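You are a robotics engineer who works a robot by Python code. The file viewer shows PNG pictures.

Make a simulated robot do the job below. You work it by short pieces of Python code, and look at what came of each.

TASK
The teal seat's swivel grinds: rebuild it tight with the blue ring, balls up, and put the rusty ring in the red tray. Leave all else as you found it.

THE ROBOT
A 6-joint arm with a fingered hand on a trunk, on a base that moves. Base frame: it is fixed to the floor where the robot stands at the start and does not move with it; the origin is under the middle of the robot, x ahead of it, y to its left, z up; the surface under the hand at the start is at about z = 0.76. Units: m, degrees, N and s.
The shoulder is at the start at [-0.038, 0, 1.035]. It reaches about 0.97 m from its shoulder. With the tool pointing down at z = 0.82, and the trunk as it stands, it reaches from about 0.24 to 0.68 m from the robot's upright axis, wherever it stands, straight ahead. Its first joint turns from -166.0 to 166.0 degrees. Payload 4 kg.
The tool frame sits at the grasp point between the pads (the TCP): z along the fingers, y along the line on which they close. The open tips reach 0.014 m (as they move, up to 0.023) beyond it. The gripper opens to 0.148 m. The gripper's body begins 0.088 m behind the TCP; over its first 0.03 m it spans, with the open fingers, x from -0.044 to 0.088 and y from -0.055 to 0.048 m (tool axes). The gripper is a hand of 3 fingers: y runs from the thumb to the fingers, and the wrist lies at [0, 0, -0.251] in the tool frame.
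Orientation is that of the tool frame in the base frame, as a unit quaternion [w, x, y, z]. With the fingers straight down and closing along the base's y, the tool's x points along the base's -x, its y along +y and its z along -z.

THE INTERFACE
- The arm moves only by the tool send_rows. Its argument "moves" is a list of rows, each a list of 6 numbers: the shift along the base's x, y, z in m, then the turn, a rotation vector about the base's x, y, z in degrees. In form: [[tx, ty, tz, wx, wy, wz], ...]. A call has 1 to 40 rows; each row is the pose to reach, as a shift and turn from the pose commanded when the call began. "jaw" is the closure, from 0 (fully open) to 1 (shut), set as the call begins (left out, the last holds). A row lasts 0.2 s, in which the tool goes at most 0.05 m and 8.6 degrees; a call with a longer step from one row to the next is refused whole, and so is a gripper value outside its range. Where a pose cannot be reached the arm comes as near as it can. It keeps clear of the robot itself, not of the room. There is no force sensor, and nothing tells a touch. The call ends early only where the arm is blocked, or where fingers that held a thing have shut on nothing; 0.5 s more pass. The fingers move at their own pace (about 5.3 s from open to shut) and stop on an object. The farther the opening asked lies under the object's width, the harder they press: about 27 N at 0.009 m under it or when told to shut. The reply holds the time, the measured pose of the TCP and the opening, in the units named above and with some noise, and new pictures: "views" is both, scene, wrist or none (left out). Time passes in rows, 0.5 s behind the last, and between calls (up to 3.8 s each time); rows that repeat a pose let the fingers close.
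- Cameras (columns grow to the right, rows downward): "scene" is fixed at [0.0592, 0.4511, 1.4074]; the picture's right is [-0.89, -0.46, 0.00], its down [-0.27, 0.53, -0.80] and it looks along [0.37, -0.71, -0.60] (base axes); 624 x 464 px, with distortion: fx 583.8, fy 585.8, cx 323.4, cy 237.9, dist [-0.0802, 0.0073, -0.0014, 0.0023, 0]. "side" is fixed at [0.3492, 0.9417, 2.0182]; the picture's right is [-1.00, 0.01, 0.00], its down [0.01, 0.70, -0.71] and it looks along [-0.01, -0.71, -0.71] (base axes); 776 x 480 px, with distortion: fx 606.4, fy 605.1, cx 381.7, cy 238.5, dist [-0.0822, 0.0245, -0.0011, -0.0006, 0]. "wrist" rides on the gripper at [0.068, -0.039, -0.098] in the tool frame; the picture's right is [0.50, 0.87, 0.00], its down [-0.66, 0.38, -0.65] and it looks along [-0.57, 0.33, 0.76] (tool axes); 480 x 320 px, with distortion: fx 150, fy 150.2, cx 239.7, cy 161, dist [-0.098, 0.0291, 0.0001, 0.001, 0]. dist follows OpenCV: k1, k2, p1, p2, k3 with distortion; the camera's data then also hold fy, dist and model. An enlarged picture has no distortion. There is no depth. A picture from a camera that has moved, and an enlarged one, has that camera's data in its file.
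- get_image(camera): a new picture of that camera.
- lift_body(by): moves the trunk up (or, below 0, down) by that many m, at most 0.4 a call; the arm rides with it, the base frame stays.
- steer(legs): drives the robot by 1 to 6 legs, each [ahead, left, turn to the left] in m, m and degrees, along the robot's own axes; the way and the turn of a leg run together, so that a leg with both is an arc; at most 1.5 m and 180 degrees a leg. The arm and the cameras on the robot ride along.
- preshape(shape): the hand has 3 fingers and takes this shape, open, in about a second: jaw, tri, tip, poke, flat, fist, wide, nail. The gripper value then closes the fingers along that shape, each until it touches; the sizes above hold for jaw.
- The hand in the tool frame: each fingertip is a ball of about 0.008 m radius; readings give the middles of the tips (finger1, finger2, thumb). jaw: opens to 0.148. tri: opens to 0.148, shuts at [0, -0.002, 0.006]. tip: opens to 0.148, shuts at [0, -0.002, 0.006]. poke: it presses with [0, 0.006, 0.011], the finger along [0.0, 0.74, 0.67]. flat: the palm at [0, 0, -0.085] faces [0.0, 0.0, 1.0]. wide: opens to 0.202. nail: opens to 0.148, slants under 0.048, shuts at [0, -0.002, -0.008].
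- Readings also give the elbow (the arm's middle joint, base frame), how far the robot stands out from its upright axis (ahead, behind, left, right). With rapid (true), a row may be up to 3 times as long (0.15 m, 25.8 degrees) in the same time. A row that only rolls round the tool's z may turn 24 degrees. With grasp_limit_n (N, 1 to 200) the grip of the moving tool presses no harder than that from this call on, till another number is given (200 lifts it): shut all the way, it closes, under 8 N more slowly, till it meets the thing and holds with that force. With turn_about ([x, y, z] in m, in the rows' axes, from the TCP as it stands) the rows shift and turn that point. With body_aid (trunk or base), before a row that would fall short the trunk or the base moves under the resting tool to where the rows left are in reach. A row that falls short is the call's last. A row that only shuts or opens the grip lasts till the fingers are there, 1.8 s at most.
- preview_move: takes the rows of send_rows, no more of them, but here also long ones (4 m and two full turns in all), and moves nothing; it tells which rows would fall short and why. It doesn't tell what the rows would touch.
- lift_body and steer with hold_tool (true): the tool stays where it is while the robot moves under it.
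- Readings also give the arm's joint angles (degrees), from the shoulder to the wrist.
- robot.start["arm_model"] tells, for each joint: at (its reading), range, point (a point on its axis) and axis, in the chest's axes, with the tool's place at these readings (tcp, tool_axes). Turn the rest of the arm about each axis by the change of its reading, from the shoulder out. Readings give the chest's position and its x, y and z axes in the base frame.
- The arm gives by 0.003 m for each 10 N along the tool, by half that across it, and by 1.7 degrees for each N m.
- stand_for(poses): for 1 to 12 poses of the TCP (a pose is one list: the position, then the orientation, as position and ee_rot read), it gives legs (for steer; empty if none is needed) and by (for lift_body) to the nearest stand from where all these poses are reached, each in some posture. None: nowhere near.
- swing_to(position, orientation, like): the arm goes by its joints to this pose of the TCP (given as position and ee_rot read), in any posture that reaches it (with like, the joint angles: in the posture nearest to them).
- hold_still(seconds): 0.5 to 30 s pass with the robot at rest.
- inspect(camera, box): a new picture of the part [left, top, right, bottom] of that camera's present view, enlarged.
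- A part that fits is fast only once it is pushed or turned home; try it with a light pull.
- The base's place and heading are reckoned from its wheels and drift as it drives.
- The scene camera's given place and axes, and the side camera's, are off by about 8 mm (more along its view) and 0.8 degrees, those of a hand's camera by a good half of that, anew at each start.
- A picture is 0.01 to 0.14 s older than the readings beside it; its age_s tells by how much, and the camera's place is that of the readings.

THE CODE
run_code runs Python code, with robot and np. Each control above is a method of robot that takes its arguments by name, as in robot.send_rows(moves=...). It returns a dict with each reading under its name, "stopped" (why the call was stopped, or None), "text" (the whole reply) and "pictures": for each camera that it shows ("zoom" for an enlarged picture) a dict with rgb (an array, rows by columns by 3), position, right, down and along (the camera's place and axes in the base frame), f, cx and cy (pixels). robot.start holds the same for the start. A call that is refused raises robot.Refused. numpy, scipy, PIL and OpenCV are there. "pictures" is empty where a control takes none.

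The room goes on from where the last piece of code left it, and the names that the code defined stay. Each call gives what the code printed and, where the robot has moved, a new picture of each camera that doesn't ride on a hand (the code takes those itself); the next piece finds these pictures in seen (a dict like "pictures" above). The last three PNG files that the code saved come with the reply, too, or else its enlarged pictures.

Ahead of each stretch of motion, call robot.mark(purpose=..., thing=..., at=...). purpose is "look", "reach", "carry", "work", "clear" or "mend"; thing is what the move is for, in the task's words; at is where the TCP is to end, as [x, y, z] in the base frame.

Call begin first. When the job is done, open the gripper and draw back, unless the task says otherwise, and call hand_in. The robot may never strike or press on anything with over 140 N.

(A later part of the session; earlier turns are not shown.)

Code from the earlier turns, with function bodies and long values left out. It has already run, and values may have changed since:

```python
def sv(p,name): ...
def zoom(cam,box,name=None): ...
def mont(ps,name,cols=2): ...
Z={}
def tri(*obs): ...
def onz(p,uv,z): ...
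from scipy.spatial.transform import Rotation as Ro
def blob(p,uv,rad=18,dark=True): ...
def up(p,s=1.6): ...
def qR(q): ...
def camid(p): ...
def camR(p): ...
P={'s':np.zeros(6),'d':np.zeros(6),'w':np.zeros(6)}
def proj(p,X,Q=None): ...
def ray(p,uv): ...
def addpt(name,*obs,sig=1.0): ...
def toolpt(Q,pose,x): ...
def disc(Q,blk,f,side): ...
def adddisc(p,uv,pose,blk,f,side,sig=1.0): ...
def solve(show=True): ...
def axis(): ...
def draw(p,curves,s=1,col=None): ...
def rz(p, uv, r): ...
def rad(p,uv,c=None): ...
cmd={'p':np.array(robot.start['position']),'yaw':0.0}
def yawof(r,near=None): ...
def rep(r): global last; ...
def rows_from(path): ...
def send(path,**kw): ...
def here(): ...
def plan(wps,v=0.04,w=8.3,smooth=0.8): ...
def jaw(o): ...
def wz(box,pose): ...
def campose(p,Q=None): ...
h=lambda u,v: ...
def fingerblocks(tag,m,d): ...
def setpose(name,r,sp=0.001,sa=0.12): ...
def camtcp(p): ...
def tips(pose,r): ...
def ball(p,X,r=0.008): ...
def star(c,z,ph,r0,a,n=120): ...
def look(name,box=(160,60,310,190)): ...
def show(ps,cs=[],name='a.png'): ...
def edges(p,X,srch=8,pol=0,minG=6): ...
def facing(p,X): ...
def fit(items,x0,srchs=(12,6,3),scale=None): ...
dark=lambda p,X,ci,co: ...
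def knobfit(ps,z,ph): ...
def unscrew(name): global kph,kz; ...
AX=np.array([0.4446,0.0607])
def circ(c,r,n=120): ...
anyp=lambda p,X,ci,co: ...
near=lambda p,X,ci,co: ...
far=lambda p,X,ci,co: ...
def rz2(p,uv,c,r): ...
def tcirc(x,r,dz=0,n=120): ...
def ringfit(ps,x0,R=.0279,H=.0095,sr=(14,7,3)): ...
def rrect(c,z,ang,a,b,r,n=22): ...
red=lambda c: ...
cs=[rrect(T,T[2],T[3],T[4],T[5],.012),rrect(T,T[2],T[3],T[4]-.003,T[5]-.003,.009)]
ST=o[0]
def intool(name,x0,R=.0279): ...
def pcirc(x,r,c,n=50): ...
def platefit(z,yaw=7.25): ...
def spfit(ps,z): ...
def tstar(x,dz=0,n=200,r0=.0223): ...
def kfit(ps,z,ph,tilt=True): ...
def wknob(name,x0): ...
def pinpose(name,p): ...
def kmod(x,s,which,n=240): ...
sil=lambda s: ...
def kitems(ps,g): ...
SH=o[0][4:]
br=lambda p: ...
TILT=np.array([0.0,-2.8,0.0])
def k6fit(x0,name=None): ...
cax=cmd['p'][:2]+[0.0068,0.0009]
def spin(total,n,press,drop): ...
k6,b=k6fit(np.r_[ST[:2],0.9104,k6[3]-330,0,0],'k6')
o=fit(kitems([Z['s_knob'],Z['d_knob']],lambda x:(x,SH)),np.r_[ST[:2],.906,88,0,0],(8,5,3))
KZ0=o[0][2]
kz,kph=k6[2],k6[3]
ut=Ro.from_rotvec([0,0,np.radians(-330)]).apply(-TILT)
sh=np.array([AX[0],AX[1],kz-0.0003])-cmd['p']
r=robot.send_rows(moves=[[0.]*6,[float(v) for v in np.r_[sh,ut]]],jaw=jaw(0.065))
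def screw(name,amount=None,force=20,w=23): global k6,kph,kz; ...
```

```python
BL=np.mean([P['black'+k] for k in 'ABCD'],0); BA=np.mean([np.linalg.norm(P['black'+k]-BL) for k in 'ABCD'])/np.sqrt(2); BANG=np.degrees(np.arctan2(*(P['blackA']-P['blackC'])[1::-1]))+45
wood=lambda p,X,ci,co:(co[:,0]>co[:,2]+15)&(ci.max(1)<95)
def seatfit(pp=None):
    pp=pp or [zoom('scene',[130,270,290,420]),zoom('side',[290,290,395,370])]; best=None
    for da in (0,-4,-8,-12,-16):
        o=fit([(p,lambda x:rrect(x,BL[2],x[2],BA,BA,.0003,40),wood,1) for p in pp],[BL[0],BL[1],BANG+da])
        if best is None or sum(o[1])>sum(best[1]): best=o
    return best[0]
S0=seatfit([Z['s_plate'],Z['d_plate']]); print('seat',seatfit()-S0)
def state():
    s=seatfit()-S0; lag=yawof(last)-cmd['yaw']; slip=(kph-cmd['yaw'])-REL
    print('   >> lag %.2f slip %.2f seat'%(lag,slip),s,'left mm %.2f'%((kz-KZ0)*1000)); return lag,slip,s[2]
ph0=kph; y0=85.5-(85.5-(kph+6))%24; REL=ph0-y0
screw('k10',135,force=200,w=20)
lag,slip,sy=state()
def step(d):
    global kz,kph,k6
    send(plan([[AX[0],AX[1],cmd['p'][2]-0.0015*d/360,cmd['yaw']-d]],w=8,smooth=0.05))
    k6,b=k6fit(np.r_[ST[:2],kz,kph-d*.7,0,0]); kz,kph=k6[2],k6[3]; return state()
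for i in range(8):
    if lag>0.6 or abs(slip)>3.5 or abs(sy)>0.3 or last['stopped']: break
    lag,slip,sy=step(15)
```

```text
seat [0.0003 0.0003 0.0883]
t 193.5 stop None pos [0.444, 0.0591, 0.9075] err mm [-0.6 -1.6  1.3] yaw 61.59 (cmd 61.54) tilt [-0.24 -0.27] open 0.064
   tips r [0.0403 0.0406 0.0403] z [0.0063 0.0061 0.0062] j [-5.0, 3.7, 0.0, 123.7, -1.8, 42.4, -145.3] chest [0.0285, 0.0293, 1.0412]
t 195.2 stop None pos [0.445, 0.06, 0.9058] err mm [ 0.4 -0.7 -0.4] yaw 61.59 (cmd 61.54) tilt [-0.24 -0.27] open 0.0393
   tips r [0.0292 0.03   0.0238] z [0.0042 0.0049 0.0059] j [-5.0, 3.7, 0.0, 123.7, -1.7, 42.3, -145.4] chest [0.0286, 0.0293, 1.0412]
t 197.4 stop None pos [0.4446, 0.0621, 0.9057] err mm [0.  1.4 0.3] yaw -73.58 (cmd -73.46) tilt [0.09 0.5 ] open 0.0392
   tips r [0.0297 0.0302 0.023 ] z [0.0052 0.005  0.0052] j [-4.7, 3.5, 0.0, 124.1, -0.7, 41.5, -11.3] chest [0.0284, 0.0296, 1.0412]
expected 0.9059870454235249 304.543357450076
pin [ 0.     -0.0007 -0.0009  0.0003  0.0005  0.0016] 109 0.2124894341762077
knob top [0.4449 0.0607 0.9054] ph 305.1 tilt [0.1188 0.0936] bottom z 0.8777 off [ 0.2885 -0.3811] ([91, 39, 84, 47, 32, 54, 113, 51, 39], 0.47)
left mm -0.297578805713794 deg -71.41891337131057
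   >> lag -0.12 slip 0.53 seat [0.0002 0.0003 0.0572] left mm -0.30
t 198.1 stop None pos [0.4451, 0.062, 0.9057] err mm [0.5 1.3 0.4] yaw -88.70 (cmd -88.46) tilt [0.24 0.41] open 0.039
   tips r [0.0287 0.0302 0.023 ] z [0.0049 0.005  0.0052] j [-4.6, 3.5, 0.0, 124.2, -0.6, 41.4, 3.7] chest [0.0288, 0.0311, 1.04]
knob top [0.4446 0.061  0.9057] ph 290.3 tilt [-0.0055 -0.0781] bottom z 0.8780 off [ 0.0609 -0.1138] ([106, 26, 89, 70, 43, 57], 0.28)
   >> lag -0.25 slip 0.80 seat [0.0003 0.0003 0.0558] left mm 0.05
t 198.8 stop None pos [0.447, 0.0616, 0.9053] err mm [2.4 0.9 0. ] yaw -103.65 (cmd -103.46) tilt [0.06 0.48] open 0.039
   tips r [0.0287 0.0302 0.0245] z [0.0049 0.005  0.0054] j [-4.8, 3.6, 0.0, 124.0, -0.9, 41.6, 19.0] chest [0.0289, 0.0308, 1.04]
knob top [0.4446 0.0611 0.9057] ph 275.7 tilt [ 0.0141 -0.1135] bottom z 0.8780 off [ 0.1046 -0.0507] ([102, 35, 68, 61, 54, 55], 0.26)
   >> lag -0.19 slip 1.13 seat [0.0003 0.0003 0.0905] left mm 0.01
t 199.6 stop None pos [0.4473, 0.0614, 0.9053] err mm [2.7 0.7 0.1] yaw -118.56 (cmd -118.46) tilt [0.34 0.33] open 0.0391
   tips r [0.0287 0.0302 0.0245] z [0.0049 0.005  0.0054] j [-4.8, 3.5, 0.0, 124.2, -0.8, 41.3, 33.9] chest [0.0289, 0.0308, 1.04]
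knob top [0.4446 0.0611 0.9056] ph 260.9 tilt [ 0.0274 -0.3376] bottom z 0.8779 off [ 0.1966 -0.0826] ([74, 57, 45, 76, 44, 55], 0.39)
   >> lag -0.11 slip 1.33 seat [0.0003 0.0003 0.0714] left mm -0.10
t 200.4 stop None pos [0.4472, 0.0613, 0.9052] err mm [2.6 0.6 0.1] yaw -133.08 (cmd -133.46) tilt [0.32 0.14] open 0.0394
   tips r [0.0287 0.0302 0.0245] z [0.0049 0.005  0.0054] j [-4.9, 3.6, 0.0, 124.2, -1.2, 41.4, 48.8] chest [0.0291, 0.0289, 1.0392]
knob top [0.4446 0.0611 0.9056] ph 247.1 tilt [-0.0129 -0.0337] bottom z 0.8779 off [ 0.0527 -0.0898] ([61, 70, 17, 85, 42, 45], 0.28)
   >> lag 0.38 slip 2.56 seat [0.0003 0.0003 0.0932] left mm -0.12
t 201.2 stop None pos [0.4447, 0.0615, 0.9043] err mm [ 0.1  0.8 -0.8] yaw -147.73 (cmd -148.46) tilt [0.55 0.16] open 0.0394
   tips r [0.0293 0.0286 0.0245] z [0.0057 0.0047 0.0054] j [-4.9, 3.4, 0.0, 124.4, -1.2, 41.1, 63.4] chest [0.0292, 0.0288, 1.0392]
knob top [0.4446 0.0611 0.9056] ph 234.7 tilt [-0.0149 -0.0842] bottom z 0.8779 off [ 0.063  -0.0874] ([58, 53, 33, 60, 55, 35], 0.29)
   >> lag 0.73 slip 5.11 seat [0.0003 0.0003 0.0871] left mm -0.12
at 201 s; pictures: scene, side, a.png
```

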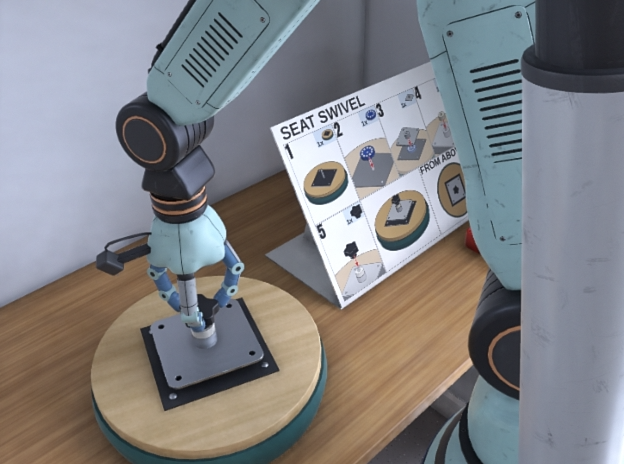

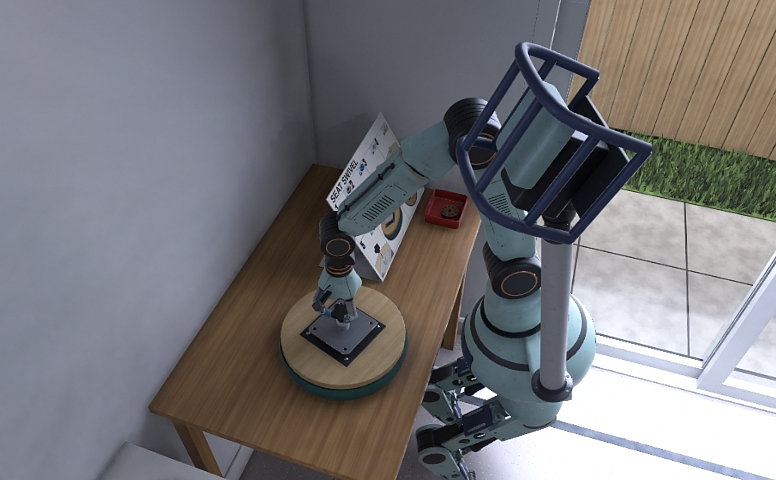

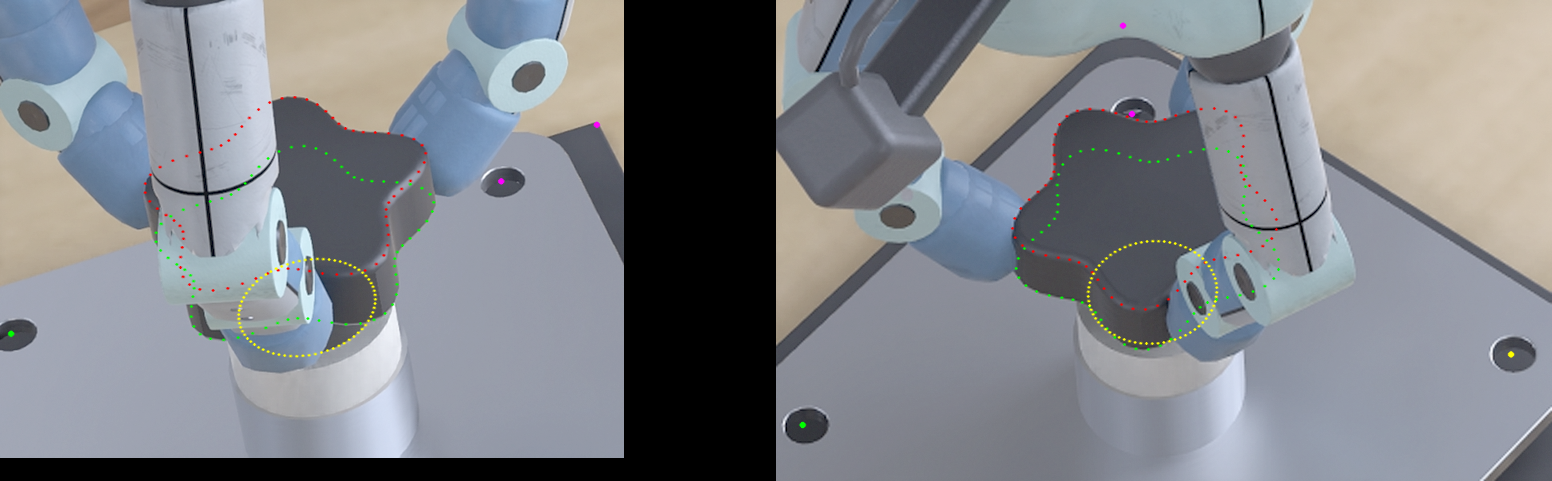

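```python
lag,slip,sy=step(12)
```

```text
t 202.5 stop None pos [0.4445, 0.0611, 0.9044] err mm [-0.1  0.4 -0.6] yaw -159.13 (cmd -160.46) tilt [0.23 0.04] open 0.0394
   tips r [0.0293 0.0283 0.0245] z [0.0057 0.0049 0.0054] j [-4.9, 3.5, 0.0, 124.2, -1.3, 41.5, 74.8] chest [0.0292, 0.0288, 1.0391]
knob top [0.4446 0.061  0.9055] ph 224.7 tilt [ 0.1437 -0.1939] bottom z 0.8778 off [ 0.1134 -0.1255] ([79, 55, 55, 59, 46, 4], 0.37)
   >> lag 1.32 slip 7.20 seat [0.0003 0.0003 0.0865] left mm -0.18
at 203 s; pictures: scene, side, a.png
```

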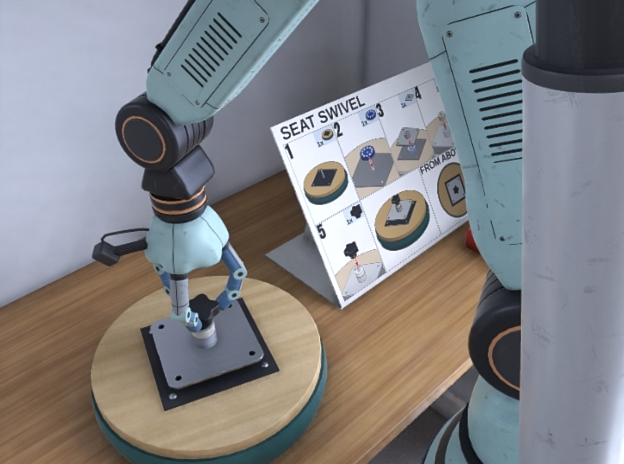

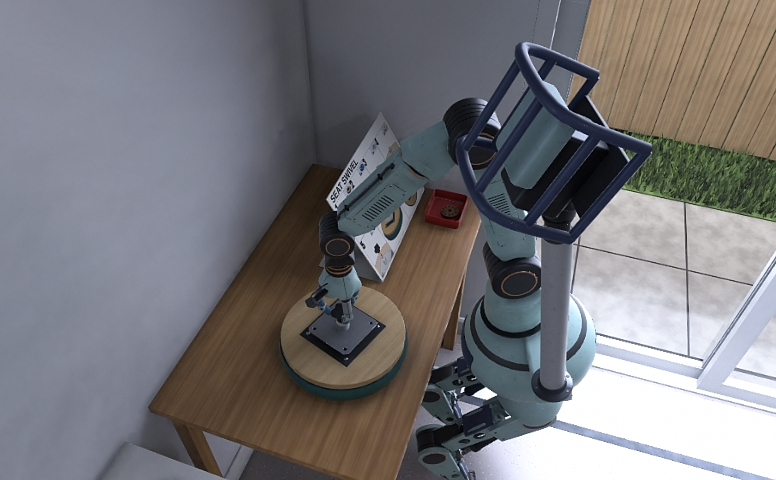

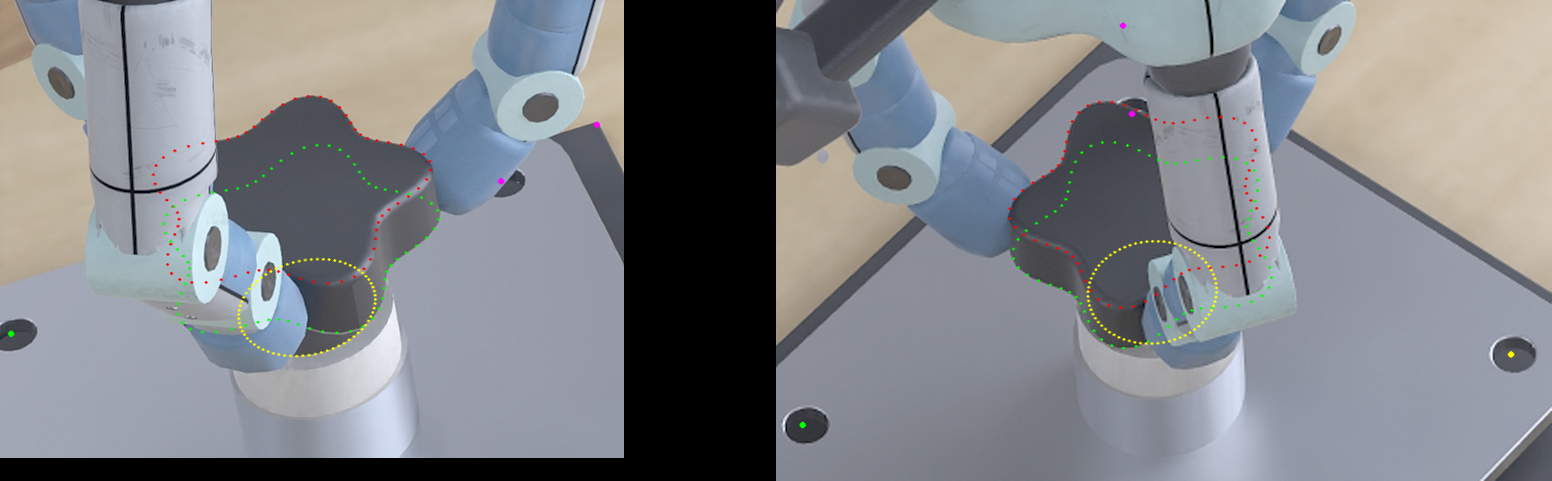

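```python
lag,slip,sy=step(11)
```

```text
t 204.0 stop None pos [0.4445, 0.0612, 0.9046] err mm [-0.1  0.5 -0.4] yaw -169.79 (cmd -171.46) tilt [0.22 0.13] open 0.0393
   tips r [0.0293 0.0286 0.0245] z [0.0057 0.0041 0.0054] j [-4.9, 3.5, 0.0, 124.2, -1.3, 41.5, 85.6] chest [0.0292, 0.0288, 1.0392]
knob top [0.4446 0.0611 0.9054] ph 213.7 tilt [-0.3324 -0.3683] bottom z 0.8777 off [ 0.1974 -0.2482] ([95, 36, 78, 61, 64, 0], 0.27)
   >> lag 1.67 slip 7.17 seat [0.0003 0.0003 0.0755] left mm -0.27
at 204 s; pictures: scene, side, a.png
```

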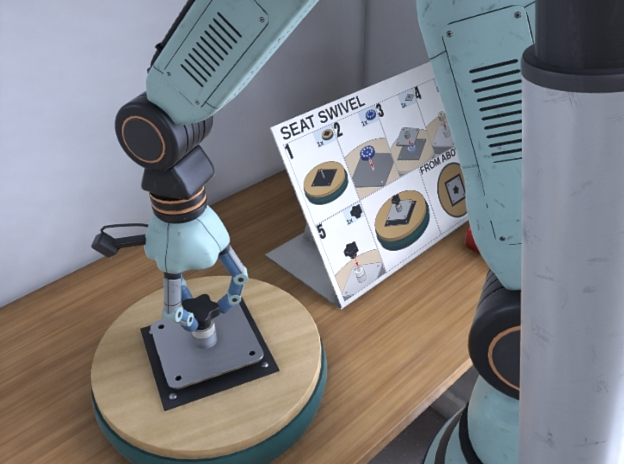

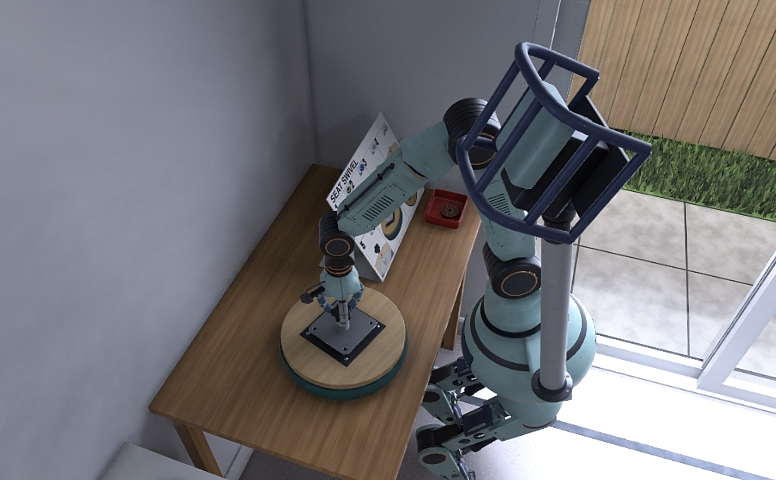

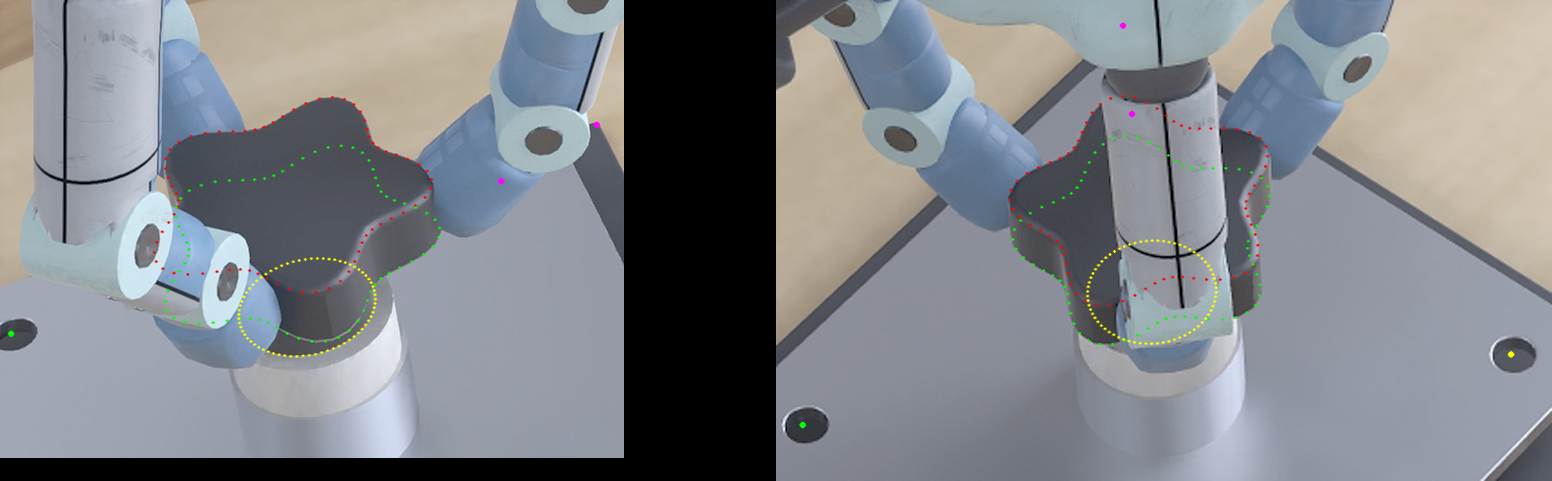

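```python
robot.mark(purpose='clear',thing='star knob',at=[0.40,0.03,1.04])
r=send([here()],jaw=jaw(0.066)); Y=cmd['yaw']
r=send(plan([[AX[0],AX[1],0.96,Y],[0.40,0.03,1.04,Y]],v=[0.015,0.018]),jaw=0)
k6,b=k6fit(np.r_[ST[:2],kz,kph,0,0]); print((k6[2]-KZ0)*1000,seatfit()-S0)
mont([zoom('scene',[130,270,290,420]),zoom('side',[290,290,395,370]),zoom('scene',[175,290,240,352]),draw(zoom('side',[415,180,495,235]),cs)],'a.png')
```

```text
t 206.0 stop None pos [0.4448, 0.0609, 0.9059] err mm [0.2 0.2 0.9] yaw -171.62 (cmd -171.46) tilt [0.22 0.13] open 0.0666
   tips r [0.0416 0.0425 0.0414] z [0.0062 0.0058 0.0067] j [-4.9, 3.5, 0.0, 124.1, -1.3, 41.6, 87.3] chest [0.029, 0.0288, 1.0392]
t 208.6 stop None pos [0.399, 0.0291, 1.0421] err mm [-1.  -0.9  2.1] yaw -171.62 (cmd -171.46) tilt [0.33 0.25] open 0.1477
   tips r [0.083  0.0813 0.0809] z [0.0057 0.0059 0.0058] j [0.1, -14.3, 0.0, 120.0, 0.1, 63.5, 81.5] chest [0.0289, 0.0288, 1.0392]
knob top [0.4446 0.061  0.9057] ph 214.5 tilt [-0.037  -0.2001] bottom z 0.8780 off [ 0.1095 -0.1328] ([110, 60, 99, 98, 82, 58], 0.3)
-0.007073612207197932 [0.0002 0.0002 0.0207]
at 209 s; pictures: scene, side, a.png
```

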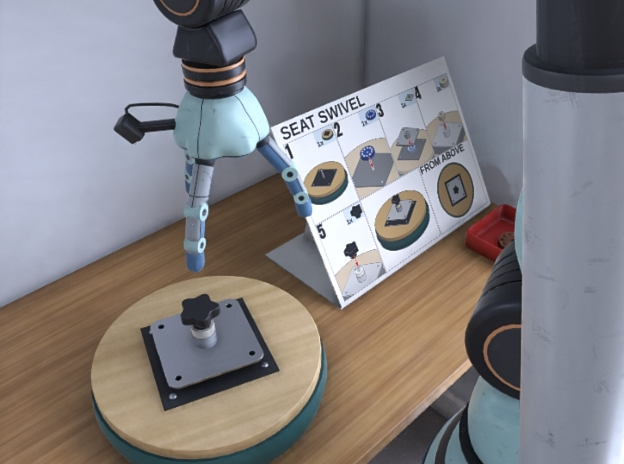

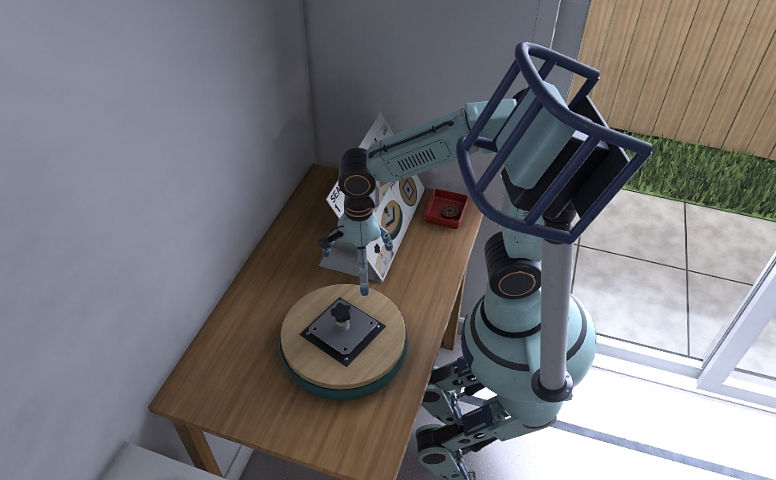

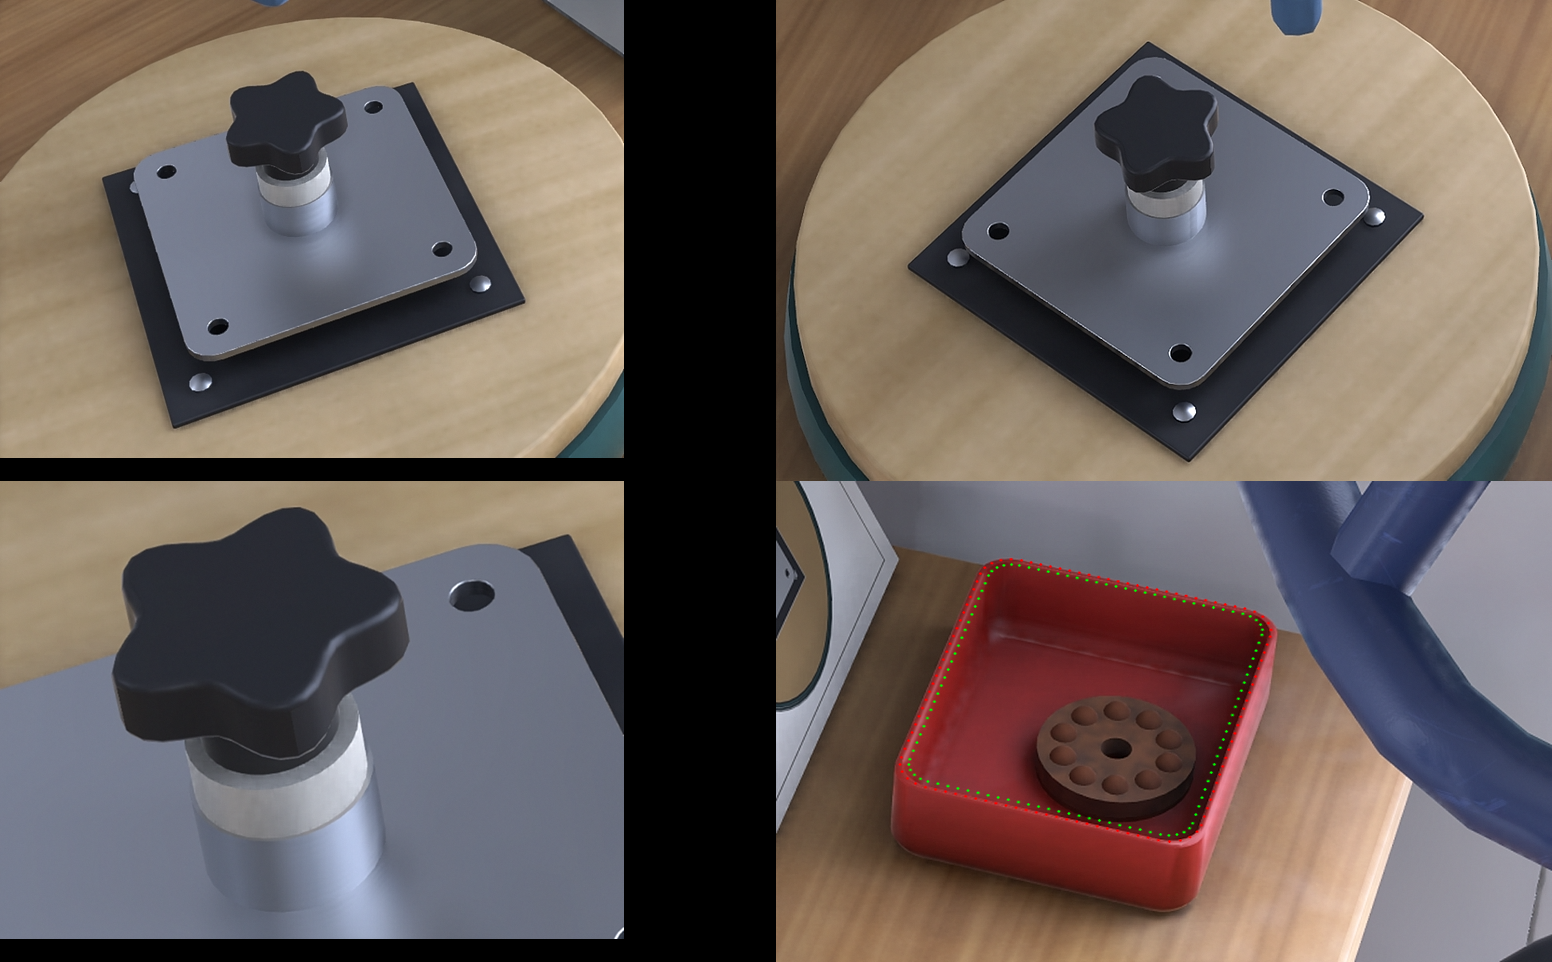

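Request:
hand_in()

```text
Handed in.
```

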